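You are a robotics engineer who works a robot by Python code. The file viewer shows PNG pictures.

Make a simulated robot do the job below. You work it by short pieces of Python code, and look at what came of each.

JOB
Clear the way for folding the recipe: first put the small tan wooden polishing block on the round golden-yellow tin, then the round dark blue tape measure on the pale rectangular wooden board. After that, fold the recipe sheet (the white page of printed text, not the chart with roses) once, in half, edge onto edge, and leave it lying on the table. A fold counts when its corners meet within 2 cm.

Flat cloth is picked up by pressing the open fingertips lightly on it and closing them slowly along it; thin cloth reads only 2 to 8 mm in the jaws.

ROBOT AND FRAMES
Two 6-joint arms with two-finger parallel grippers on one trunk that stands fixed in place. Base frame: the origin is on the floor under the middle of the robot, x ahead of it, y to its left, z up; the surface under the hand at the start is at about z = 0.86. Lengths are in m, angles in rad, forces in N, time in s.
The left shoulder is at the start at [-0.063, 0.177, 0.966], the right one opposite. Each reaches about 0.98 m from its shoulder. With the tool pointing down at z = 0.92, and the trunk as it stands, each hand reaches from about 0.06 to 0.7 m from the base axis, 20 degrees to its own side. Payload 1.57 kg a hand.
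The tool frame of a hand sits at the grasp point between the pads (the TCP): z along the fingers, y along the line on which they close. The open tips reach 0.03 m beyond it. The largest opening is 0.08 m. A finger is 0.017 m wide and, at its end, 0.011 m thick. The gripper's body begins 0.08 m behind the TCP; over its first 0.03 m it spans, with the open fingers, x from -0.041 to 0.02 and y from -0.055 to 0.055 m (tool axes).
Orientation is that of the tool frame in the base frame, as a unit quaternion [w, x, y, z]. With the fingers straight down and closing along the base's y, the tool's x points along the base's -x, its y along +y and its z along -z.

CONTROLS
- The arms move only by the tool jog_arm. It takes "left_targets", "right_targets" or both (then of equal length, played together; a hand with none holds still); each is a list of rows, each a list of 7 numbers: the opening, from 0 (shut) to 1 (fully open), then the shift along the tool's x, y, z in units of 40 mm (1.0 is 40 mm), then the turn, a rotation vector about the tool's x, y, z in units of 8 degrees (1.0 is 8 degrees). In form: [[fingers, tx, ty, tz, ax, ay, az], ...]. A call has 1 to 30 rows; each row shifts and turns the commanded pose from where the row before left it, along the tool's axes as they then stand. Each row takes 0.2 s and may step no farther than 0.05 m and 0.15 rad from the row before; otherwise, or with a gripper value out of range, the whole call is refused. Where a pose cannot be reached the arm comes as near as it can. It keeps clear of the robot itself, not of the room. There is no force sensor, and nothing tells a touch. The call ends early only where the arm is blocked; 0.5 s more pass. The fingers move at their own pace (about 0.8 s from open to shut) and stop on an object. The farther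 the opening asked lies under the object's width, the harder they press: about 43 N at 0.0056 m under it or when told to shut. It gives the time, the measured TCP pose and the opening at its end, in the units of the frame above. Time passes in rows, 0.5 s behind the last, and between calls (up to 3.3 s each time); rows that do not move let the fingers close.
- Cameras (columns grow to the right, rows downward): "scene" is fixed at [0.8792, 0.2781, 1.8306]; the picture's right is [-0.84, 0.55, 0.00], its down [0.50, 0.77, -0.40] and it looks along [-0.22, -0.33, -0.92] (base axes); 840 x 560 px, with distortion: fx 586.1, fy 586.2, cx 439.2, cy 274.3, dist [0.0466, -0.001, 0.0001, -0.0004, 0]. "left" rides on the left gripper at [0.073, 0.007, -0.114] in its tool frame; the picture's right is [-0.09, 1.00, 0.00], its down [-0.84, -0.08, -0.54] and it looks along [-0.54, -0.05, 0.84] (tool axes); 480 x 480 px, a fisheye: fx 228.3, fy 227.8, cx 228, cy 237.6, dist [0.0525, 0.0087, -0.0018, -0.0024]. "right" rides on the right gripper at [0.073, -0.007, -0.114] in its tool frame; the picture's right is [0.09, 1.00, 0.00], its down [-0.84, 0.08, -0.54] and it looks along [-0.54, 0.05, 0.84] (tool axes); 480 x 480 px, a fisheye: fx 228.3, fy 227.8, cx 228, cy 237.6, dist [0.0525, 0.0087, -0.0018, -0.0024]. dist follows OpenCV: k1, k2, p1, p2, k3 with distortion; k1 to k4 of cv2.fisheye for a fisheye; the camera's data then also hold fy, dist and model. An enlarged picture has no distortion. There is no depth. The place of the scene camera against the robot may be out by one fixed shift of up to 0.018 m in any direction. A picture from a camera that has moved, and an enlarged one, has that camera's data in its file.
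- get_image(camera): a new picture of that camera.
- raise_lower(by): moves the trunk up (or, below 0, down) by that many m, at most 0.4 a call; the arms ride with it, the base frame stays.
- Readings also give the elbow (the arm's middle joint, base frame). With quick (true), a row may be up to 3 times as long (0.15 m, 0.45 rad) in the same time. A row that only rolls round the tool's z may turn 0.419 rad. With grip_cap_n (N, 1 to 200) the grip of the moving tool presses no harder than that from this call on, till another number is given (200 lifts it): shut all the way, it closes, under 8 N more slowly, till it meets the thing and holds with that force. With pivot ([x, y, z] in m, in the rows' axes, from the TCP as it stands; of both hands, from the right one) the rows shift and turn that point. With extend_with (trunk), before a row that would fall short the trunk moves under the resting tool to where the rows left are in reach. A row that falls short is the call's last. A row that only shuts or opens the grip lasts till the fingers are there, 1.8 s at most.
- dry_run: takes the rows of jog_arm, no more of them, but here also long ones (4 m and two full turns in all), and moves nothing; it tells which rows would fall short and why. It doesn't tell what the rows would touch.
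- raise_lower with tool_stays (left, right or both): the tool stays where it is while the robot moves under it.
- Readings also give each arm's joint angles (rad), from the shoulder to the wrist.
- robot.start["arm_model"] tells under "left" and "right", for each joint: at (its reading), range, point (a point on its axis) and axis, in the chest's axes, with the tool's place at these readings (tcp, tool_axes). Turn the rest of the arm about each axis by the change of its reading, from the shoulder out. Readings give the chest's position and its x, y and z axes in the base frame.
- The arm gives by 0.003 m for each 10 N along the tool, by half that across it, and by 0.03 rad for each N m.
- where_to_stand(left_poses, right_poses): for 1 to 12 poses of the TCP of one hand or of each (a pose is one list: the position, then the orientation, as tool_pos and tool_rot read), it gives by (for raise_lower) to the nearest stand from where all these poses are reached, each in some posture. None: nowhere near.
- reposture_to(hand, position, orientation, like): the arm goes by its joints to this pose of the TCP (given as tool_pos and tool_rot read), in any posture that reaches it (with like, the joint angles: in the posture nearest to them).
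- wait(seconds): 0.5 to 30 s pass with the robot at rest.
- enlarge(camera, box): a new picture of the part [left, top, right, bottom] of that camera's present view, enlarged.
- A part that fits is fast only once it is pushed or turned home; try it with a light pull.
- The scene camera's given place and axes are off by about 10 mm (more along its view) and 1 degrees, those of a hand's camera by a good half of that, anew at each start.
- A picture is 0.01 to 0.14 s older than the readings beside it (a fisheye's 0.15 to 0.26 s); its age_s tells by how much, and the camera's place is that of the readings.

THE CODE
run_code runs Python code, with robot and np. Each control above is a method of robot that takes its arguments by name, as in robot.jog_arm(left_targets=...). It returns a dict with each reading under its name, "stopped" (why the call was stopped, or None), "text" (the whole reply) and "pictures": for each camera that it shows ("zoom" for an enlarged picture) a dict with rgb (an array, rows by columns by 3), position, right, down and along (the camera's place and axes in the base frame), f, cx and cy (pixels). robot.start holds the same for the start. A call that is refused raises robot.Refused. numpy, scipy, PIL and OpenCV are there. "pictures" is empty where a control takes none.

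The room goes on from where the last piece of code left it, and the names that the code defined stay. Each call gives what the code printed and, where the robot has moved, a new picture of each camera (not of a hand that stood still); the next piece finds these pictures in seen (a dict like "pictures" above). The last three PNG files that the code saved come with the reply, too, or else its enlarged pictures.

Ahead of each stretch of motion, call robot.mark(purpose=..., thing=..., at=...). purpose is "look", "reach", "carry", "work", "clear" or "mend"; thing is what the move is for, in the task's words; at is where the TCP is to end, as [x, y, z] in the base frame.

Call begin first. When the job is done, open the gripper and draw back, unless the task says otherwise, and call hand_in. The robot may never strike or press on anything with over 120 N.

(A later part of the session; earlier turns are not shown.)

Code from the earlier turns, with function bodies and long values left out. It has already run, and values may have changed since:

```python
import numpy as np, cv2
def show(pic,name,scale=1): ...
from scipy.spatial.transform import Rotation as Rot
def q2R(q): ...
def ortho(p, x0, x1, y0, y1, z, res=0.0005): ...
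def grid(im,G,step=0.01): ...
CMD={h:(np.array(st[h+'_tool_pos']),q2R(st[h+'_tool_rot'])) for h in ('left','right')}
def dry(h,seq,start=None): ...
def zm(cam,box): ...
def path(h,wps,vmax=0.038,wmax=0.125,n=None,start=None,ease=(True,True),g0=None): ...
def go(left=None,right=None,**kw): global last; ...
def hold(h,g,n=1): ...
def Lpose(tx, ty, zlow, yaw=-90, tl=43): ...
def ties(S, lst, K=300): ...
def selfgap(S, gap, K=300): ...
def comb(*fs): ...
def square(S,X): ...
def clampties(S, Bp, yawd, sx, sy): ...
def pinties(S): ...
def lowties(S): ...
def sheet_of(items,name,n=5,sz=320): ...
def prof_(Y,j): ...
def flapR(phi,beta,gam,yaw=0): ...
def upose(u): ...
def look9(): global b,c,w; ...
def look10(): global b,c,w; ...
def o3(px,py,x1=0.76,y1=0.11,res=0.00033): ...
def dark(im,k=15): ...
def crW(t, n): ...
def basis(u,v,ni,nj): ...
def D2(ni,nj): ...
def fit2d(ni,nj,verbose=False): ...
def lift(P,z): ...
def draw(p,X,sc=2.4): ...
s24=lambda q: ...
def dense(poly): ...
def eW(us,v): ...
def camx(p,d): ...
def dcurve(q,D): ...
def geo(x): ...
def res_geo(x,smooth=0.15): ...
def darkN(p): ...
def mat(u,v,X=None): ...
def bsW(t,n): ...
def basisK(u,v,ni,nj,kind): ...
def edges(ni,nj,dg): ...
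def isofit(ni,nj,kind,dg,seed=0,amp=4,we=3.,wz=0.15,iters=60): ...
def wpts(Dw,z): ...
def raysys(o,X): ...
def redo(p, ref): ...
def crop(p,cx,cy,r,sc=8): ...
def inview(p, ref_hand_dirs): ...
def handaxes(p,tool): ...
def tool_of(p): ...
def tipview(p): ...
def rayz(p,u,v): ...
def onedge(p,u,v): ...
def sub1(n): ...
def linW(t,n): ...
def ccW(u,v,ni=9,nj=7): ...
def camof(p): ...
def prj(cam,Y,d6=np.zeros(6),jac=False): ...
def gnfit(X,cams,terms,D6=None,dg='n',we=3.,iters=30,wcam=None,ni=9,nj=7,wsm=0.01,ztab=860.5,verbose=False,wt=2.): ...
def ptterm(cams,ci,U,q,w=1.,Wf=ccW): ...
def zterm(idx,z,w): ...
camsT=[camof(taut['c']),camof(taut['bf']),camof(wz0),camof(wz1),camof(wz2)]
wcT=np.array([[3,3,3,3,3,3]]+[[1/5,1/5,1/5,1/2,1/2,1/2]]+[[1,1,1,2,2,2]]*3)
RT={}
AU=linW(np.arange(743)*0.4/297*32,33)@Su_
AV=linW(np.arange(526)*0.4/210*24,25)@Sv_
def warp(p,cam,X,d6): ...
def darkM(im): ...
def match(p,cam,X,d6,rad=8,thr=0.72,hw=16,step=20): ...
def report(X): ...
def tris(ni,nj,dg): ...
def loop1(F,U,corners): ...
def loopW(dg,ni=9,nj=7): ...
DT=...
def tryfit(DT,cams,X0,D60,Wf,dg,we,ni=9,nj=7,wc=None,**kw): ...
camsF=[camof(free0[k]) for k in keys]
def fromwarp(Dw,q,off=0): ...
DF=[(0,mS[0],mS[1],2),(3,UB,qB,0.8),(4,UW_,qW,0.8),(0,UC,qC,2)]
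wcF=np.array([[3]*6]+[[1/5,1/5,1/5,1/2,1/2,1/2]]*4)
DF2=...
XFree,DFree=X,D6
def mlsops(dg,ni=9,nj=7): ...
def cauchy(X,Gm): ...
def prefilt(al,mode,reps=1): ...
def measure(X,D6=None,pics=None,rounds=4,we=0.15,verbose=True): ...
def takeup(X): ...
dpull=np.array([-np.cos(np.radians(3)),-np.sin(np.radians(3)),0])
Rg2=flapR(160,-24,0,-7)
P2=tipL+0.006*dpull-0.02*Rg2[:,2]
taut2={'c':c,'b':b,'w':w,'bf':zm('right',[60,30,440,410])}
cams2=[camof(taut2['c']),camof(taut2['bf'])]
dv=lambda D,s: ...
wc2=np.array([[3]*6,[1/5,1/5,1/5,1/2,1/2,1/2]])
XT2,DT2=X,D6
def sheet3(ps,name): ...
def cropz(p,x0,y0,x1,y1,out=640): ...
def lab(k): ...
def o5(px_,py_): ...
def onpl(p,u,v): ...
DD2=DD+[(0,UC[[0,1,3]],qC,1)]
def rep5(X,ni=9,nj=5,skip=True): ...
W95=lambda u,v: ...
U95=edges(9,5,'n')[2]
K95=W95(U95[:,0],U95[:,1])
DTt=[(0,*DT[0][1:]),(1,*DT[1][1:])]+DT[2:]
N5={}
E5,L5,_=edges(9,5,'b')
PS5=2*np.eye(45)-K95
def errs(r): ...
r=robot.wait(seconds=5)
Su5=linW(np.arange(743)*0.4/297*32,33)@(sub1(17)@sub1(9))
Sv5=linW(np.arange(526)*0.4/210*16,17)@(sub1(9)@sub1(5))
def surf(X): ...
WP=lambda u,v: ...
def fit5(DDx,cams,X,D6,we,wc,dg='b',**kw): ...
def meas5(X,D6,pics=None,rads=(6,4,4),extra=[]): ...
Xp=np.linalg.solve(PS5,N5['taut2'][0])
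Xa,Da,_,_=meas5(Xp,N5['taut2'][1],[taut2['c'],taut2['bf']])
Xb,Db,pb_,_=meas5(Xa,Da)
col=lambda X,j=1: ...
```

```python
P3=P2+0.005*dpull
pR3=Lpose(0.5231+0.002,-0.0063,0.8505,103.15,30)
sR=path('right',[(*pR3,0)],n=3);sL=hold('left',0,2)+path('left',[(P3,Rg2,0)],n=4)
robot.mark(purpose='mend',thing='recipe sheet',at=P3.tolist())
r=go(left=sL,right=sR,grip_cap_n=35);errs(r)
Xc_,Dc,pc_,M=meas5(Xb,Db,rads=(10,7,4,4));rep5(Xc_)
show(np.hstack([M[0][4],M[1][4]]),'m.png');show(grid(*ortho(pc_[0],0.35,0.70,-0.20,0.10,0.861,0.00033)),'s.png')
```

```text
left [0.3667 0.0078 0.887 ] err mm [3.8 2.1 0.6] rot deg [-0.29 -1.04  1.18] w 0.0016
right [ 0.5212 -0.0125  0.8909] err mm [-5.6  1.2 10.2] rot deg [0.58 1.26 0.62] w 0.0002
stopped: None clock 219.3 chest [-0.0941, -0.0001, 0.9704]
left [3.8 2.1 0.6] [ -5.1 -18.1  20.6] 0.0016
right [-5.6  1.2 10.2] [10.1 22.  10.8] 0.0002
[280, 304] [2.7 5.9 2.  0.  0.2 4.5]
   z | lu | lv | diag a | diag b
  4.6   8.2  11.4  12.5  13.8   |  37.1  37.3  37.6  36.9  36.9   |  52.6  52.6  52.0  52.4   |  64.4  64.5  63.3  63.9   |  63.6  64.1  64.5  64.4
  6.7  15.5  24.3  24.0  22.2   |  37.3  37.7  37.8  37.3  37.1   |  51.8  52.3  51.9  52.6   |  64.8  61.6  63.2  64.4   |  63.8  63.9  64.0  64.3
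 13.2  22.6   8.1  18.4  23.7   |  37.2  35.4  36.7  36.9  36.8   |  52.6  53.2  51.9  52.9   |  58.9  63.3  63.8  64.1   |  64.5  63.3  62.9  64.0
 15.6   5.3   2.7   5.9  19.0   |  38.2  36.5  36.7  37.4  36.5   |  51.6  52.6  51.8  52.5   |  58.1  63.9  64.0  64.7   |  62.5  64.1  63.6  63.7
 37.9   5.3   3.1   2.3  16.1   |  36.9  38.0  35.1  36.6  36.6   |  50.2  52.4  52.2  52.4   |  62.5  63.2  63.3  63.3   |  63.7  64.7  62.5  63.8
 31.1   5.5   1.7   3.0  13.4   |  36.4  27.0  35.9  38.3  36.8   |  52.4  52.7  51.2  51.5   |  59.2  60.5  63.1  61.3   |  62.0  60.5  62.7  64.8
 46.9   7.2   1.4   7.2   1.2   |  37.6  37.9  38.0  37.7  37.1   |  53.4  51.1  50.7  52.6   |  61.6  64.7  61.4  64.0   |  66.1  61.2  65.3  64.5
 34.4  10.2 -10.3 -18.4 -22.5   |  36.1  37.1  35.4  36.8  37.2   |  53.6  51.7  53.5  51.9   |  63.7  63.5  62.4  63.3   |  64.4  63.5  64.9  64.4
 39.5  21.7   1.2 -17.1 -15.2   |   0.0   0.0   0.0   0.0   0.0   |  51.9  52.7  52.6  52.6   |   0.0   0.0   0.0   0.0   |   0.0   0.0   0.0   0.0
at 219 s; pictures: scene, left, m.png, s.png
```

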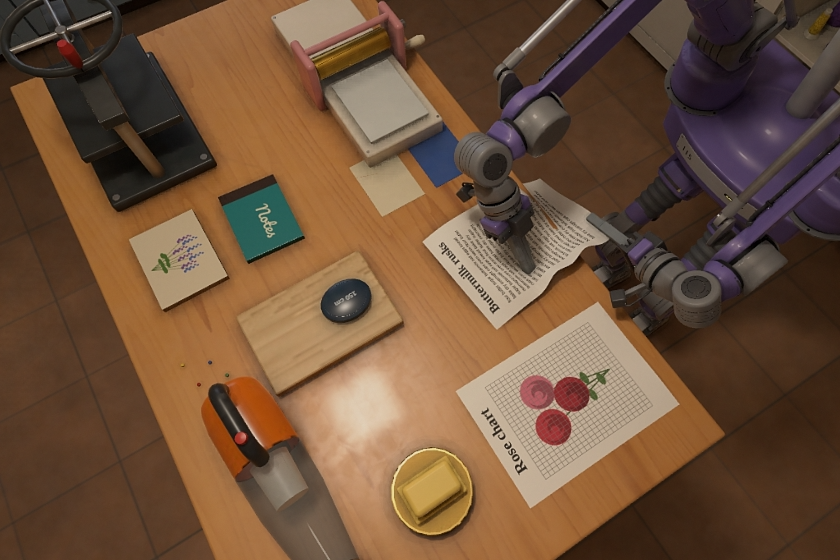

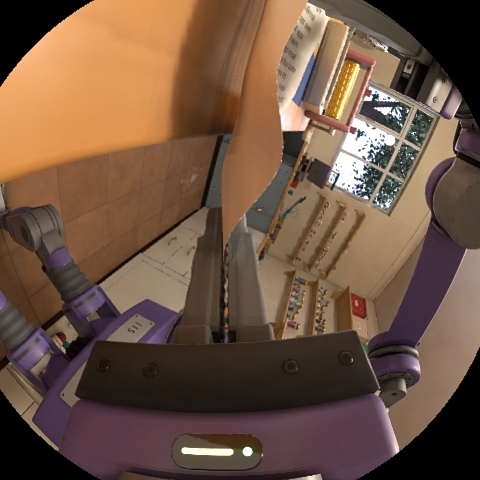

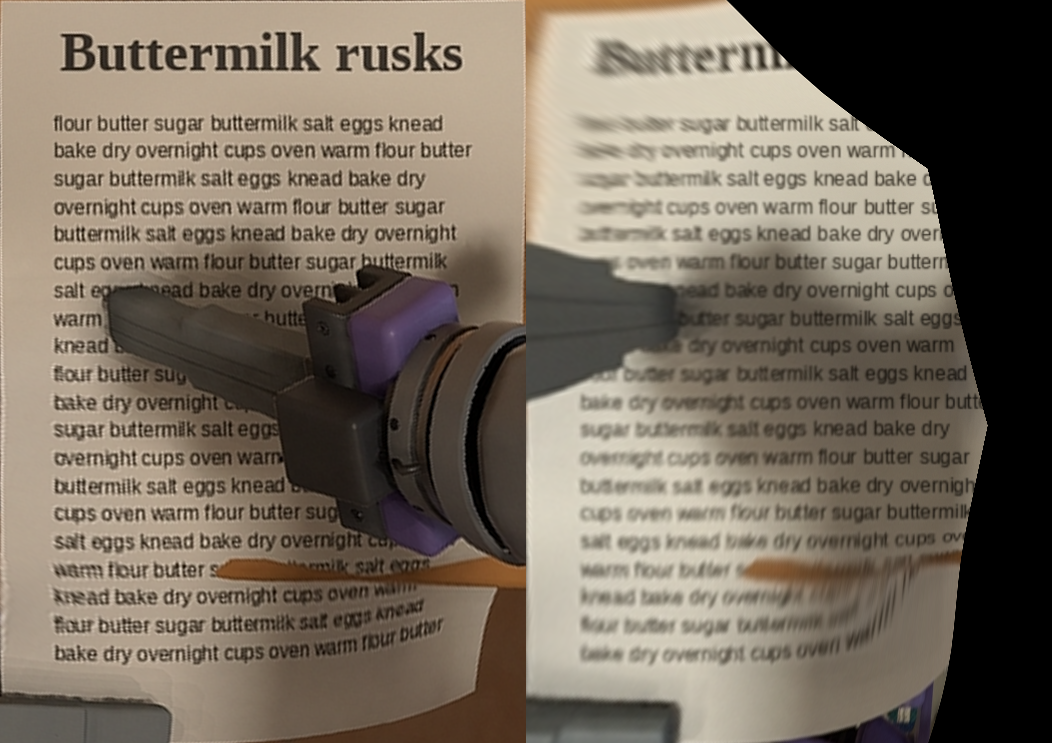

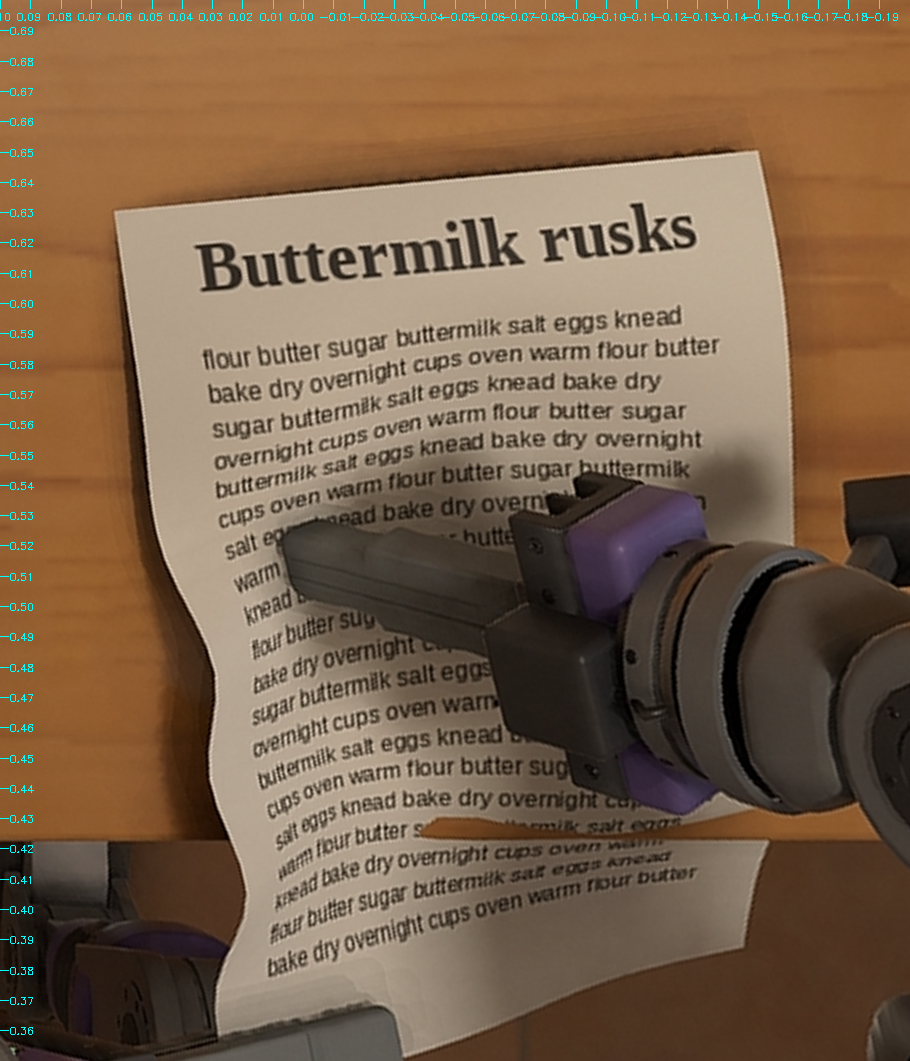

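```python
P4=P3+0.005*dpull
robot.mark(purpose='mend',thing='recipe sheet',at=P4.tolist())
r=go(left=path('left',[(P4,Rg2,0)],n=4));errs(r)
Xd,Dd,pd_,M=meas5(Xc_,Dc,rads=(10,7,4,4));rep5(Xd)
show(np.hstack([M[0][4],M[1][4]]),'m.png');show(grid(*ortho(pd_[0],0.35,0.70,-0.20,0.10,0.861,0.00033)),'s.png')
```

```text
left [0.3637 0.0081 0.8869] err mm [5.8 2.6 0.5] rot deg [-0.2  -1.29  1.62] w 0.0016
right [ 0.522  -0.0125  0.8908] err mm [-4.8  1.2 10.1] rot deg [0.64 1.39 0.48] w 0.0002
stopped: None clock 220.5 chest [-0.0937, -0.0001, 0.9705]
left [5.8 2.6 0.5] [ -3.5 -22.5  28.2] 0.0016
right [-4.8  1.2 10.1] [11.2 24.2  8.4] 0.0002
[313, 322] [ 3.4 10.   1.7  0.   0.1  6.4]
   z | lu | lv | diag a | diag b
  6.2   5.9   7.8   9.1   8.9   |  38.0  37.4  37.7  37.0  37.4   |  52.7  52.9  51.9  52.4   |  64.7  64.6  63.3  64.1   |  63.8  64.2  64.6  64.4
  5.8  13.7  22.0  21.3  19.8   |  37.0  37.8  37.9  37.3  37.1   |  52.2  52.3  52.0  52.5   |  64.9  61.8  63.1  64.5   |  63.6  64.0  64.0  64.4
 11.6  21.1   6.0  17.3  22.1   |  37.5  35.6  36.8  36.9  36.8   |  52.4  53.5  52.0  53.1   |  59.1  63.4  63.8  64.4   |  64.6  63.4  63.0  64.1
 14.6   4.3   1.8   5.1  16.8   |  38.2  36.9  36.7  37.4  36.2   |  51.8  52.4  51.8  52.7   |  58.4  63.9  64.0  64.4   |  62.5  64.4  63.7  63.8
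 36.5   4.5   2.2   1.3  13.3   |  36.9  38.2  35.1  36.5  36.9   |  50.0  52.6  52.3  52.4   |  62.6  63.3  63.3  63.1   |  63.4  65.0  62.6  63.9
 31.2   4.9   0.7   2.0  10.3   |  37.3  28.3  36.5  38.6  37.1   |  51.9  52.8  51.3  51.4   |  59.9  61.2  63.5  62.4   |  62.3  61.0  62.9  64.9
 45.3   6.3   0.6   5.2   0.5   |  37.5  38.1  38.3  37.3  37.0   |  53.3  51.2  50.7  52.7   |  61.4  65.0  60.9  62.8   |  66.1  61.3  65.2  65.0
 33.5   9.7 -11.7 -20.6 -21.8   |  36.0  37.5  35.3  38.2  37.0   |  53.1  51.9  52.9  51.4   |  64.0  63.2  61.7  63.6   |  64.3  63.6  64.9  63.9
 39.9  20.0   0.9 -23.5 -35.3   |   0.0   0.0   0.0   0.0   0.0   |  52.1  52.0  53.0  52.8   |   0.0   0.0   0.0   0.0   |   0.0   0.0   0.0   0.0
at 221 s; pictures: scene, left, m.png, s.png
```

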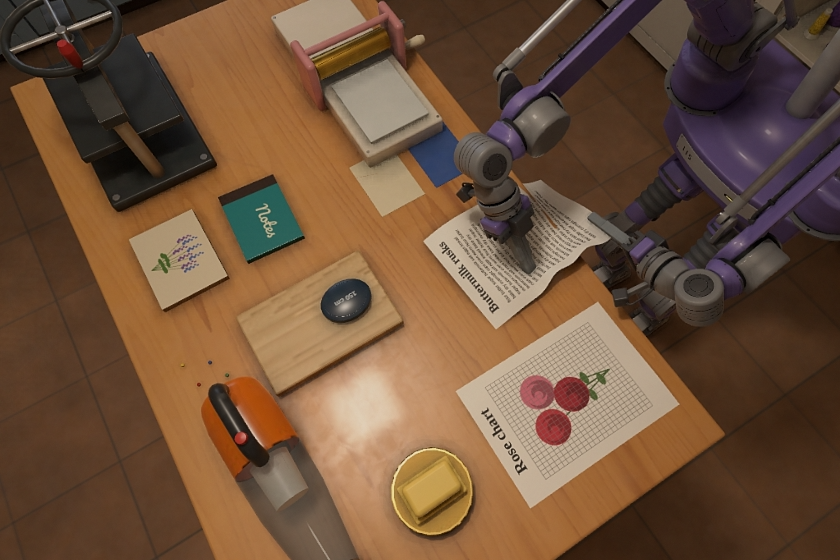

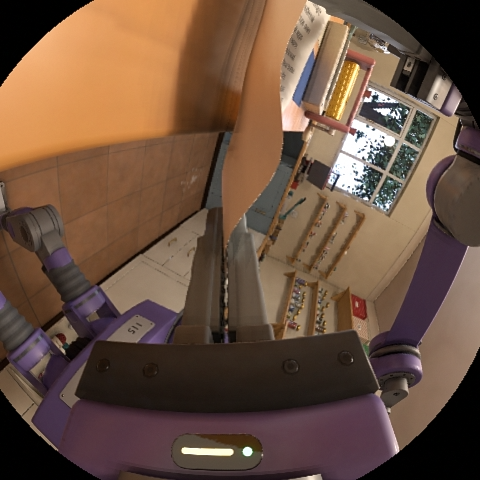

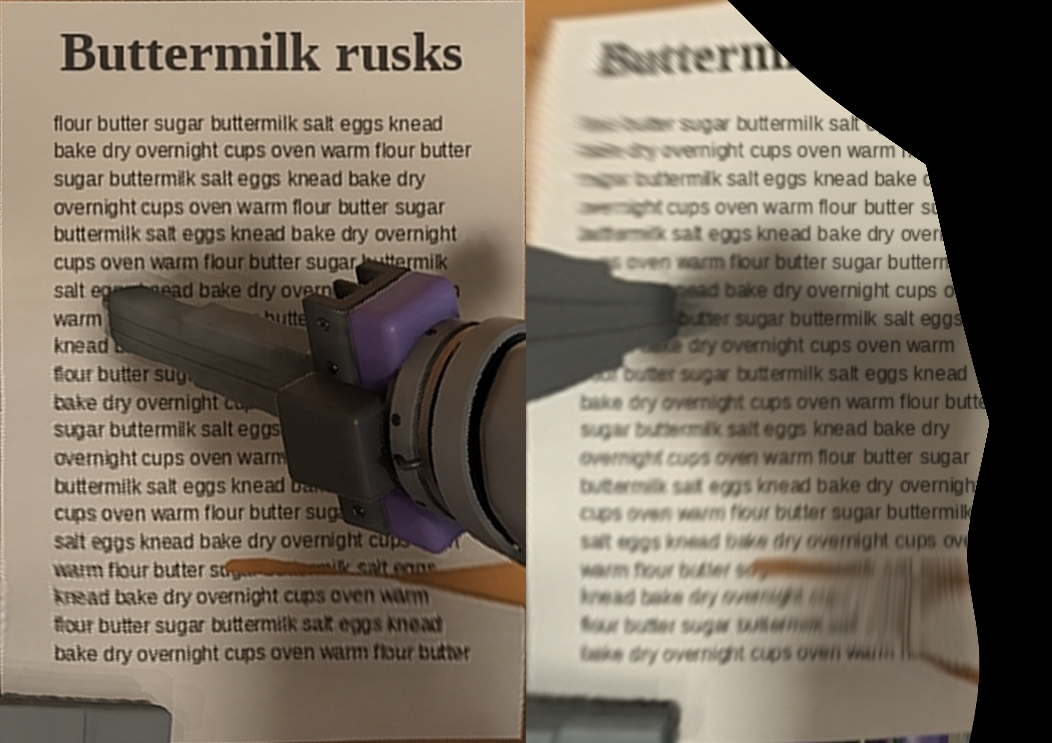

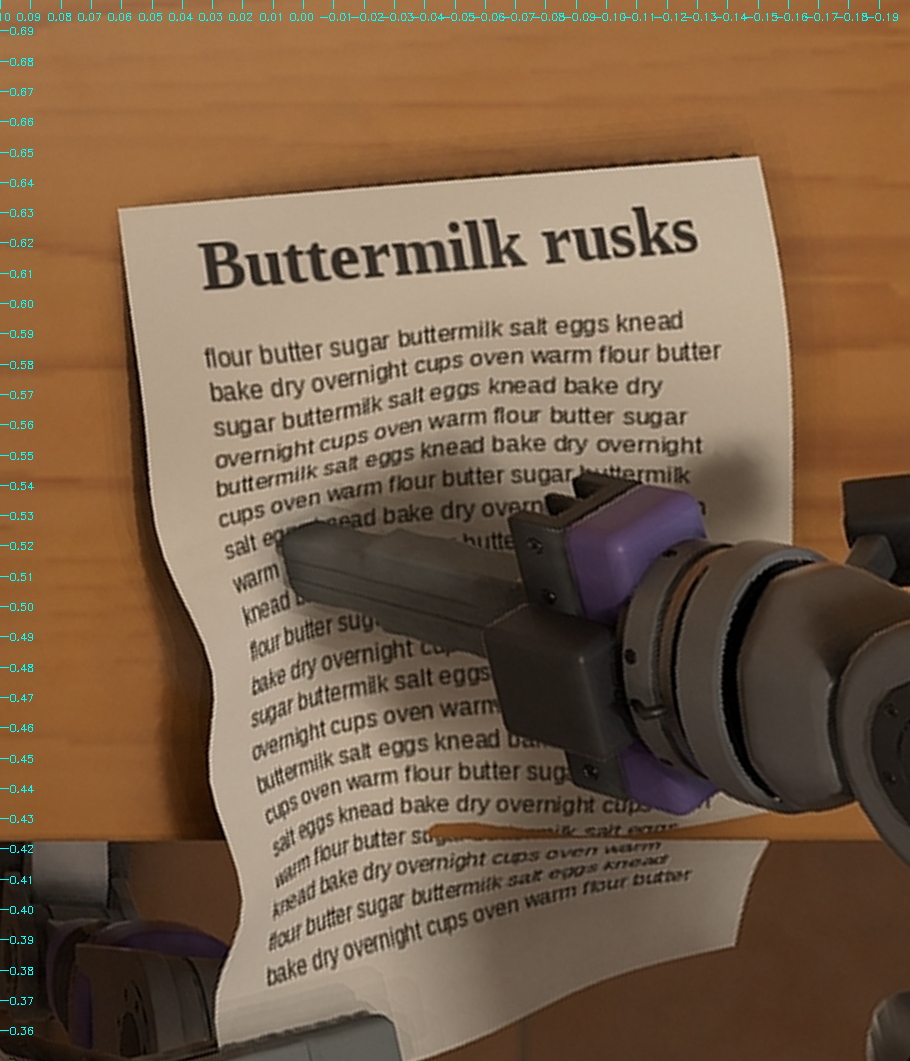

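```python
P5=P4+0.004*dpull
robot.mark(purpose='mend',thing='recipe sheet',at=P5.tolist())
r=go(left=path('left',[(P5,Rg2,0)],n=4));errs(r)
Xe,De,pe_,M=meas5(Xd,Dd,rads=(10,7,4,4));rep5(Xe)
show(np.hstack([M[0][4],M[1][4]]),'m.png');show(grid(*ortho(pe_[0],0.35,0.70,-0.20,0.10,0.861,0.00033)),'s.png')
```

```text
left [0.3619 0.0089 0.8885] err mm [8.  3.6 2.1] rot deg [-0.13 -1.44  1.99] w 0.0016
right [ 0.5211 -0.0123  0.8902] err mm [-5.7  1.4  9.5] rot deg [0.61 1.66 0.72] w 0.0002
stopped: None clock 221.8 chest [-0.0936, -0.0002, 0.9705]
left [8.  3.6 2.1] [ -2.2 -25.2  34.8] 0.0016
right [-5.7  1.4  9.5] [10.7 28.9 12.6] 0.0002
[320, 293] [3.  6.5 1.9 0.  0.1 4.6]
   z | lu | lv | diag a | diag b
  4.3   5.0  10.3  10.3  10.8   |  36.9  37.0  37.6  36.9  37.2   |  52.5  52.1  52.0  52.4   |  63.8  64.1  63.3  63.8   |  63.7  63.9  64.5  64.4
  7.6  15.9  23.9  23.3  21.2   |  37.0  37.8  37.6  37.3  37.0   |  52.0  52.1  51.8  52.4   |  64.6  61.6  62.9  64.5   |  63.7  63.8  63.9  64.2
 14.0  23.5   8.6  19.2  23.9   |  37.1  35.4  36.8  36.8  36.4   |  52.3  53.2  51.8  53.0   |  58.8  63.1  63.7  64.1   |  64.4  63.2  62.9  63.9
 17.7   7.0   4.5   7.6  18.5   |  37.9  36.9  36.6  37.6  38.6   |  51.8  52.2  51.8  52.3   |  58.4  63.7  63.8  65.8   |  62.5  64.2  63.5  64.2
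 39.1   7.3   5.1   3.3  11.9   |  36.8  38.2  35.0  36.3  38.9   |  49.8  52.5  51.8  53.1   |  62.6  63.2  63.3  64.0   |  63.0  64.8  62.1  63.2
 34.4   7.9   3.3   4.8   8.1   |  37.3  28.7  36.7  37.9  33.7   |  51.6  52.5  51.4  49.8   |  59.8  61.3  63.3  63.3   |  62.2  61.0  62.8  61.4
 47.4   9.5   3.5   8.0   2.4   |  37.4  38.2  37.9  37.6  36.4   |  52.8  51.1  50.4  53.3   |  61.1  64.6  60.7  63.7   |  66.0  61.1  65.0  64.6
 36.6  13.1  -8.5 -18.1 -20.3   |  36.2  37.1  36.1  37.6  36.8   |  52.8  51.6  53.0  51.6   |  63.4  63.9  61.1  63.8   |  64.4  63.4  64.7  64.1
 44.4  23.3   4.4 -22.3 -32.8   |   0.0   0.0   0.0   0.0   0.0   |  51.9  52.6  52.4  53.1   |   0.0   0.0   0.0   0.0   |   0.0   0.0   0.0   0.0
at 222 s; pictures: scene, m.png, s.png
```

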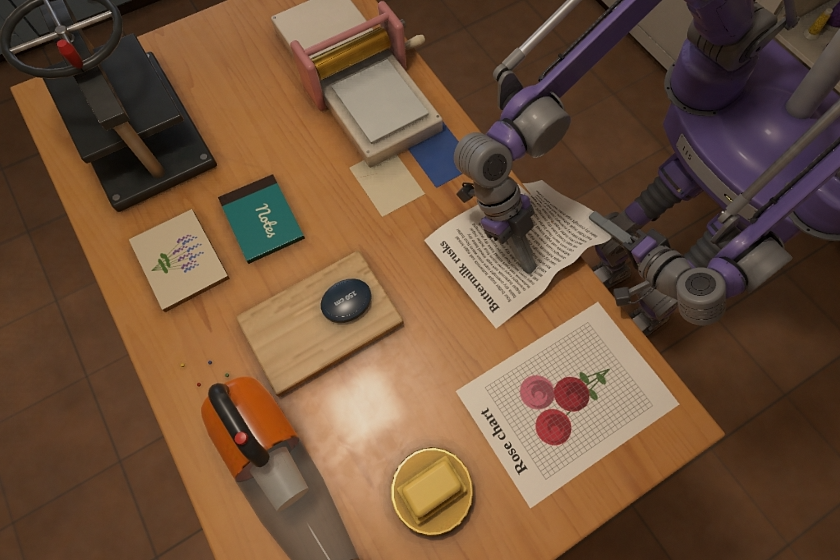

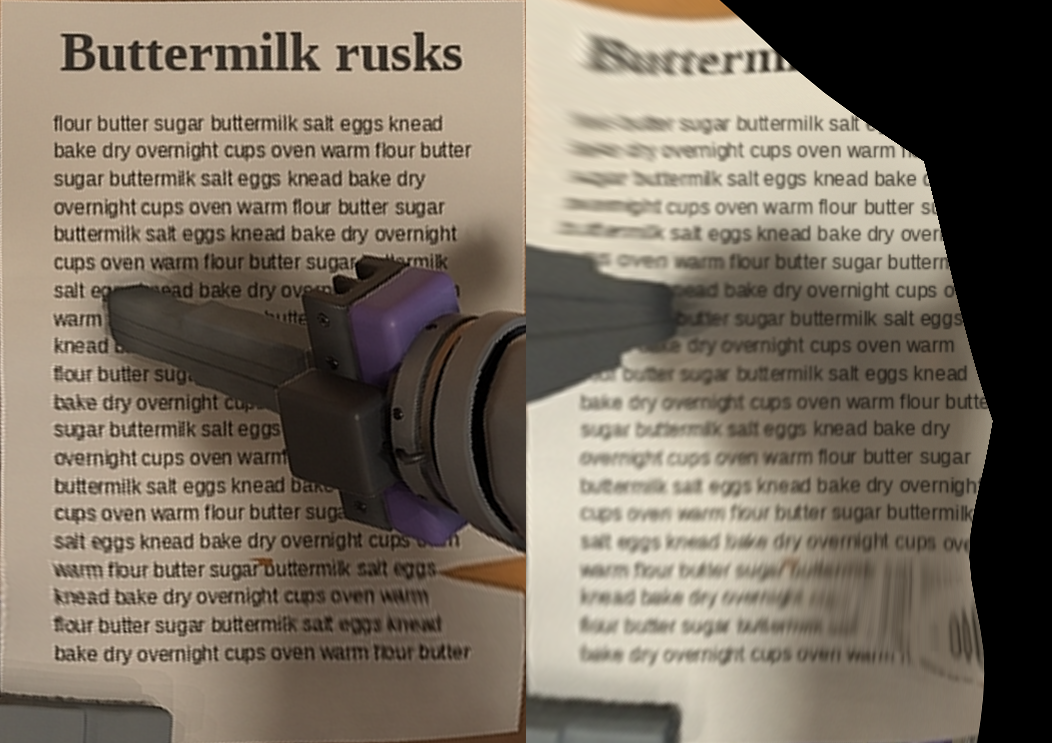

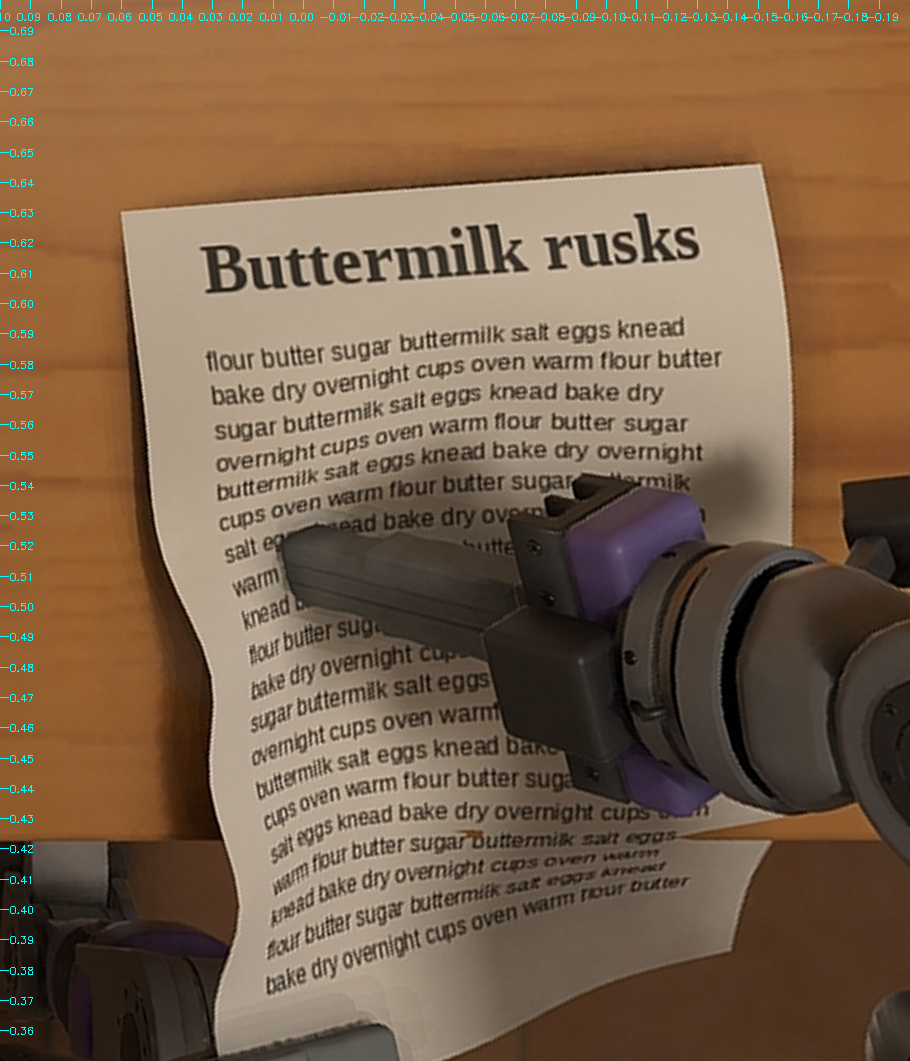

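```python
from scipy.interpolate import CubicSpline
def s4(n,end):
    S=np.zeros((2*n-1,n));I=np.eye(n)
    if end=='lin': Pd=np.vstack([2*I[0]-I[1],I,2*I[-1]-I[-2]])
    elif end=='quad': Pd=np.vstack([3*I[0]-3*I[1]+I[2],I,3*I[-1]-3*I[-2]+I[-3]])
    else: Pd=np.vstack([I[0],I,I[-1]])
    S[::2]=I
    for i in range(n-1): S[2*i+1]=(-Pd[i]+9*Pd[i+1]+9*Pd[i+2]-Pd[i+3])/16
    return S
def op1(n,kind,m=4):
    t=np.linspace(0,n-1,m*(n-1)+1)
    if kind=='cc': return sub1(2*n-1)@sub1(n)
    if kind=='cr': return crW(t,n)
    if kind[:2]=='4p': return s4(2*n-1,kind[2:])@s4(n,kind[2:])
    if kind=='nat': return CubicSpline(np.arange(n),np.eye(n),bc_type='natural')(t)
    if kind=='nak': return CubicSpline(np.arange(n),np.eye(n))(t)
def mkW(kind,ni=9,nj=5,m=4):
    A_,B_=op1(ni,kind,m),op1(nj,kind,m)
    def W(u,v):
        a_=linW(np.asarray(u)/297*(len(A_)-1),len(A_))@A_;b_=linW(np.asarray(v)/210*(len(B_)-1),len(B_))@B_
        return (a_[:,:,None]*b_[:,None,:]).reshape(len(a_),-1)
    return W
for nj in (5,9):
  for kind in ('cc','cr','4plin','4pquad','nat','nak'):
    out=[]
    for DDx,cams,X,D6,wc in ((DD2,cams2,XT2,DT2,wc2),(DTt,camsT,*RT['best'],wcT)):
        Xn,Dn,cs=tryfit(DDx,cams,X,D6,mkW(kind,9,nj),'n',[0.02],9,nj,wc=wc,wsm=0.003,wt=0);out.append(cs[:2].round(1).tolist())
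    print(nj,kind,out)
```

```text
5 cc [[4.2, 10.1], [12.8, 16.5]]
5 cr [[35.2, 62.9], [43.0, 77.0]]
5 4plin [[20.4, 37.0], [30.6, 49.1]]
5 4pquad [[16.3, 28.3], [23.3, 37.0]]
5 nat [[4.0, 9.6], [12.2, 15.9]]
5 nak [[20.0, 32.2], [43.6, 72.4]]
9 cc [[2.7, 7.0], [4.7, 10.2]]
9 cr [[16.3, 25.1], [19.7, 48.3]]
9 4plin [[9.6, 15.5], [11.4, 28.4]]
9 4pquad [[9.3, 15.1], [10.6, 27.4]]
9 nat [[2.6, 6.8], [4.7, 10.0]]
9 nak [[2.6, 6.7], [3.5, 9.4]]
at 222 s; pictures: none, as the robot has not moved
```

```python
P6=P5+0.004*dpull
robot.mark(purpose='mend',thing='recipe sheet',at=P6.tolist())
r=go(left=path('left',[(P6,Rg2,0)],n=4));errs(r)
Xf,Df,pf_,M=meas5(Xe,De,rads=(10,7,4,4));rep5(Xf)
show(np.hstack([M[0][4],M[1][4]]),'m.png');show(grid(*ortho(pf_[0],0.35,0.70,-0.20,0.10,0.861,0.00033)),'s.png')
```

```text
left [0.3581 0.0089 0.8882] err mm [8.2 3.9 1.8] rot deg [-0.13 -1.44  1.99] w 0.0016
right [ 0.5209 -0.0123  0.8902] err mm [-5.9  1.4  9.5] rot deg [0.53 1.72 0.75] w 0.0002
stopped: None clock 222.7 chest [-0.0937, -0.0001, 0.9705]
left [8.2 3.9 1.8] [ -2.2 -25.2  34.8] 0.0016
right [-5.9  1.4  9.5] [ 9.2 30.1 13. ] 0.0002
[322, 329] [3.  6.9 1.7 0.  0.1 4.6]
   z | lu | lv | diag a | diag b
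  2.8   6.6  10.1   9.8   8.8   |  37.3  37.0  37.5  36.9  36.4   |  51.7  52.1  52.2  52.5   |  63.7  64.2  63.4  63.7   |  63.7  63.8  64.5  64.4
  8.6  16.1  24.0  23.1  20.6   |  37.0  37.8  37.7  37.2  37.4   |  51.9  52.2  51.8  52.6   |  64.7  61.5  62.9  64.2   |  63.6  63.8  63.8  64.4
 14.6  23.9   8.7  19.1  24.2   |  37.1  35.3  36.8  36.8  36.1   |  52.4  53.1  51.8  52.7   |  58.6  63.0  63.7  64.0   |  64.4  63.2  62.9  63.8
 18.0   7.2   4.5   7.7  17.8   |  38.0  37.1  36.7  37.4  37.2   |  51.5  52.3  51.7  52.5   |  58.1  63.8  63.8  64.7   |  62.3  64.3  63.5  64.4
 39.7   7.4   5.1   3.4  14.1   |  36.5  38.3  34.9  36.6  37.3   |  49.6  52.4  52.1  52.7   |  62.5  63.2  63.2  63.6   |  62.7  64.9  62.0  64.2
 35.5   7.7   3.6   4.3  10.9   |  37.4  28.7  37.0  37.8  36.8   |  51.3  52.8  50.9  51.7   |  59.9  61.3  63.4  62.8   |  62.1  61.1  62.6  64.1
 47.0   9.1   3.6   7.8   2.8   |  37.0  38.3  37.9  38.0  36.7   |  52.7  50.9  50.7  52.3   |  61.0  64.6  61.0  64.0   |  65.9  61.1  65.2  64.4
 36.0  12.3  -8.8 -18.8 -20.9   |  35.8  37.4  35.5  37.2  37.9   |  52.8  51.5  52.8  52.2   |  63.5  63.5  60.6  62.9   |  64.6  63.6  64.5  64.5
 45.1  22.8   3.2 -21.2 -32.8   |   0.0   0.0   0.0   0.0   0.0   |  52.3  52.6  51.6  51.7   |   0.0   0.0   0.0   0.0   |   0.0   0.0   0.0   0.0
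at 223 s; pictures: scene, left, m.png, s.png
```

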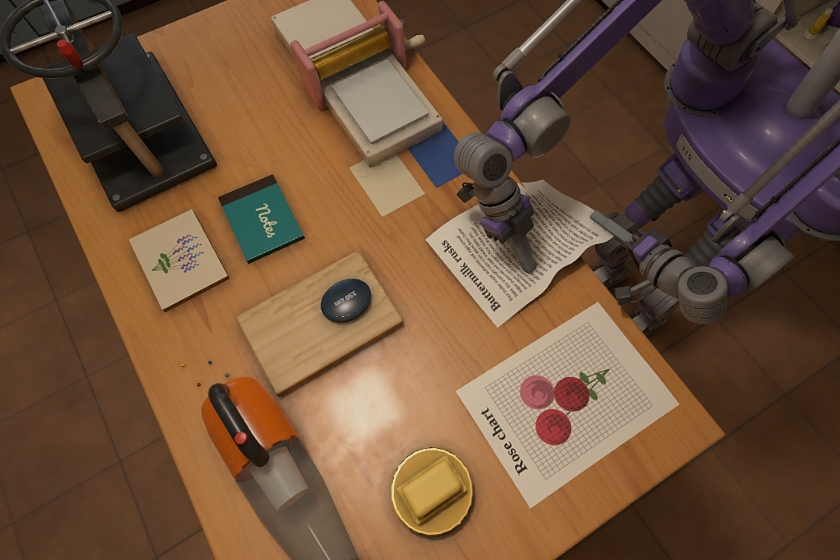

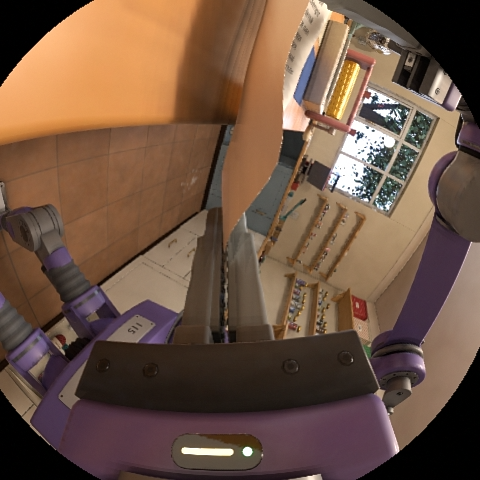

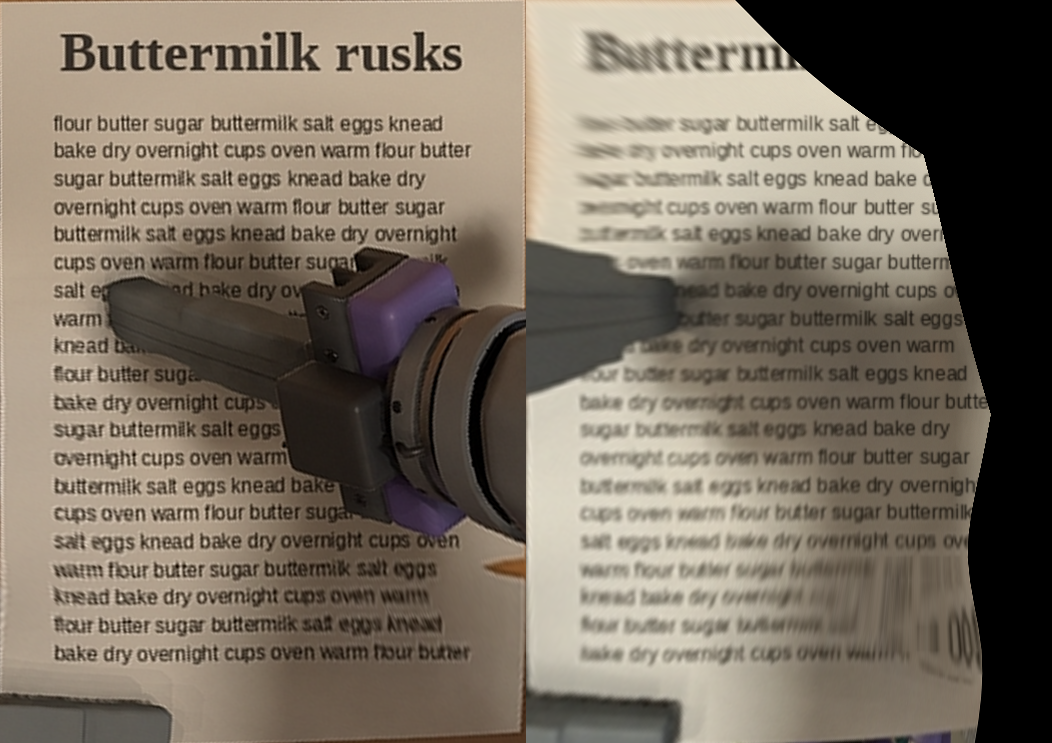

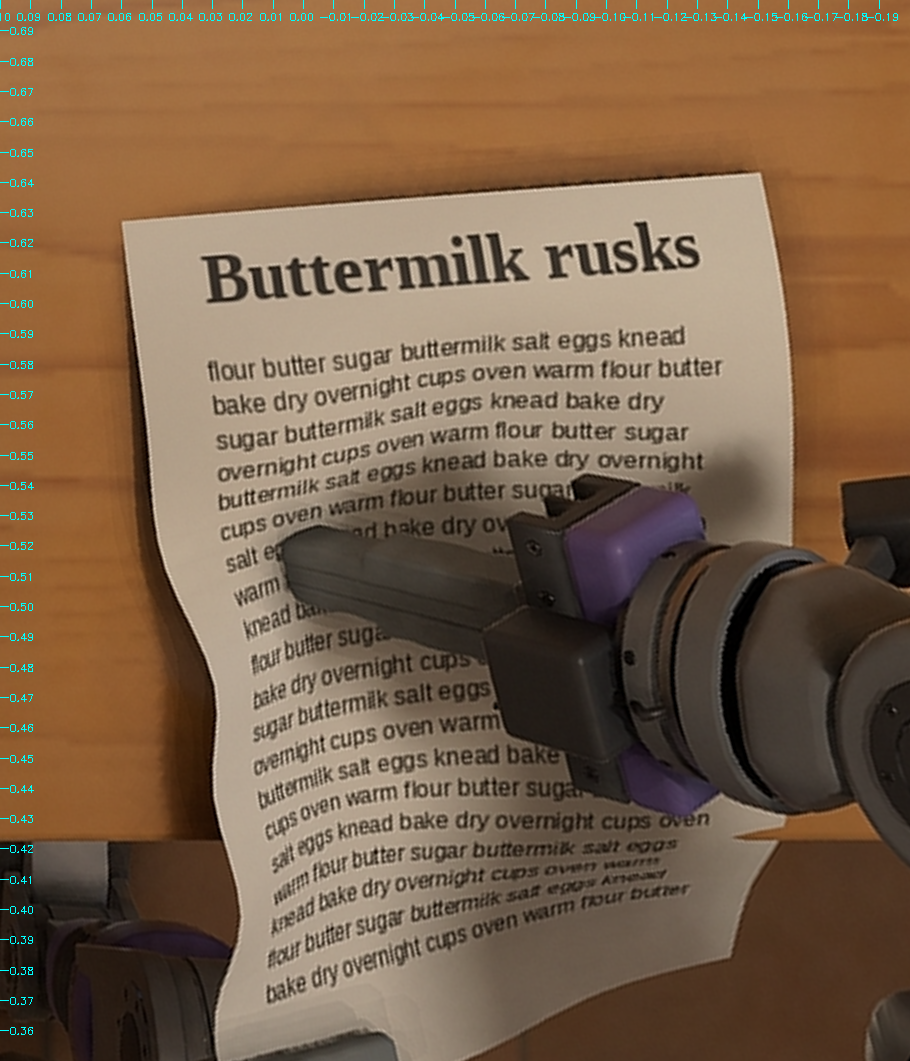

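```python
Yf=Xf.reshape(9,5,3);print(Yf[:,1].round(1))
P7=P6-0.018*dpull+[0,0,0.002]
sL=path('left',[(P7,Rg2,0)],n=4)
pa_=Lpose(0.521,-0.0063,0.872,103.15,30);pb2=Lpose(0.478,-0.011,0.892,98,30)
sR=hold('right',0,3)+path('right',[(*pa_,0),(*pb2,0)],n=6)
print(dry('right',sR)['text'])
robot.mark(purpose='mend',thing='recipe sheet',at=pb2[0].tolist())
r=go(left=sL,right=sR);errs(r)
look10()
```

```text
[[633.1   8.8 866.6]
 [597.4   6.1 876.1]
 [560.6   2.4 883.9]
 [529.5   1.6 867.2]
 [492.5  -0.2 867.4]
 [454.3  -2.6 867.7]
 [425.7  -5.3 869.1]
 [387.6  -7.6 872.3]
 [352.1 -12.9 882.8]]
every row is in reach
left [0.3679 0.0083 0.8884] err mm [-0.   2.3 -0. ] rot deg [ 0.05 -0.17 -0.13] w 0.0016
right [ 0.4799 -0.0171  0.9218] err mm [ 0.8  1.5 -0.4] rot deg [-0.01 -0.08  0.12] w 0.0002
stopped: None clock 224.8 chest [-0.0919, -0.0004, 0.9705]
left [-0.   2.3 -0. ] [ 0.8 -2.9 -2.4] 0.0016
right [ 0.8  1.5 -0.4] [-0.2 -1.4  2.1] 0.0002
at 226 s; pictures: scene, right, left, s.png, b.png, w.png
```

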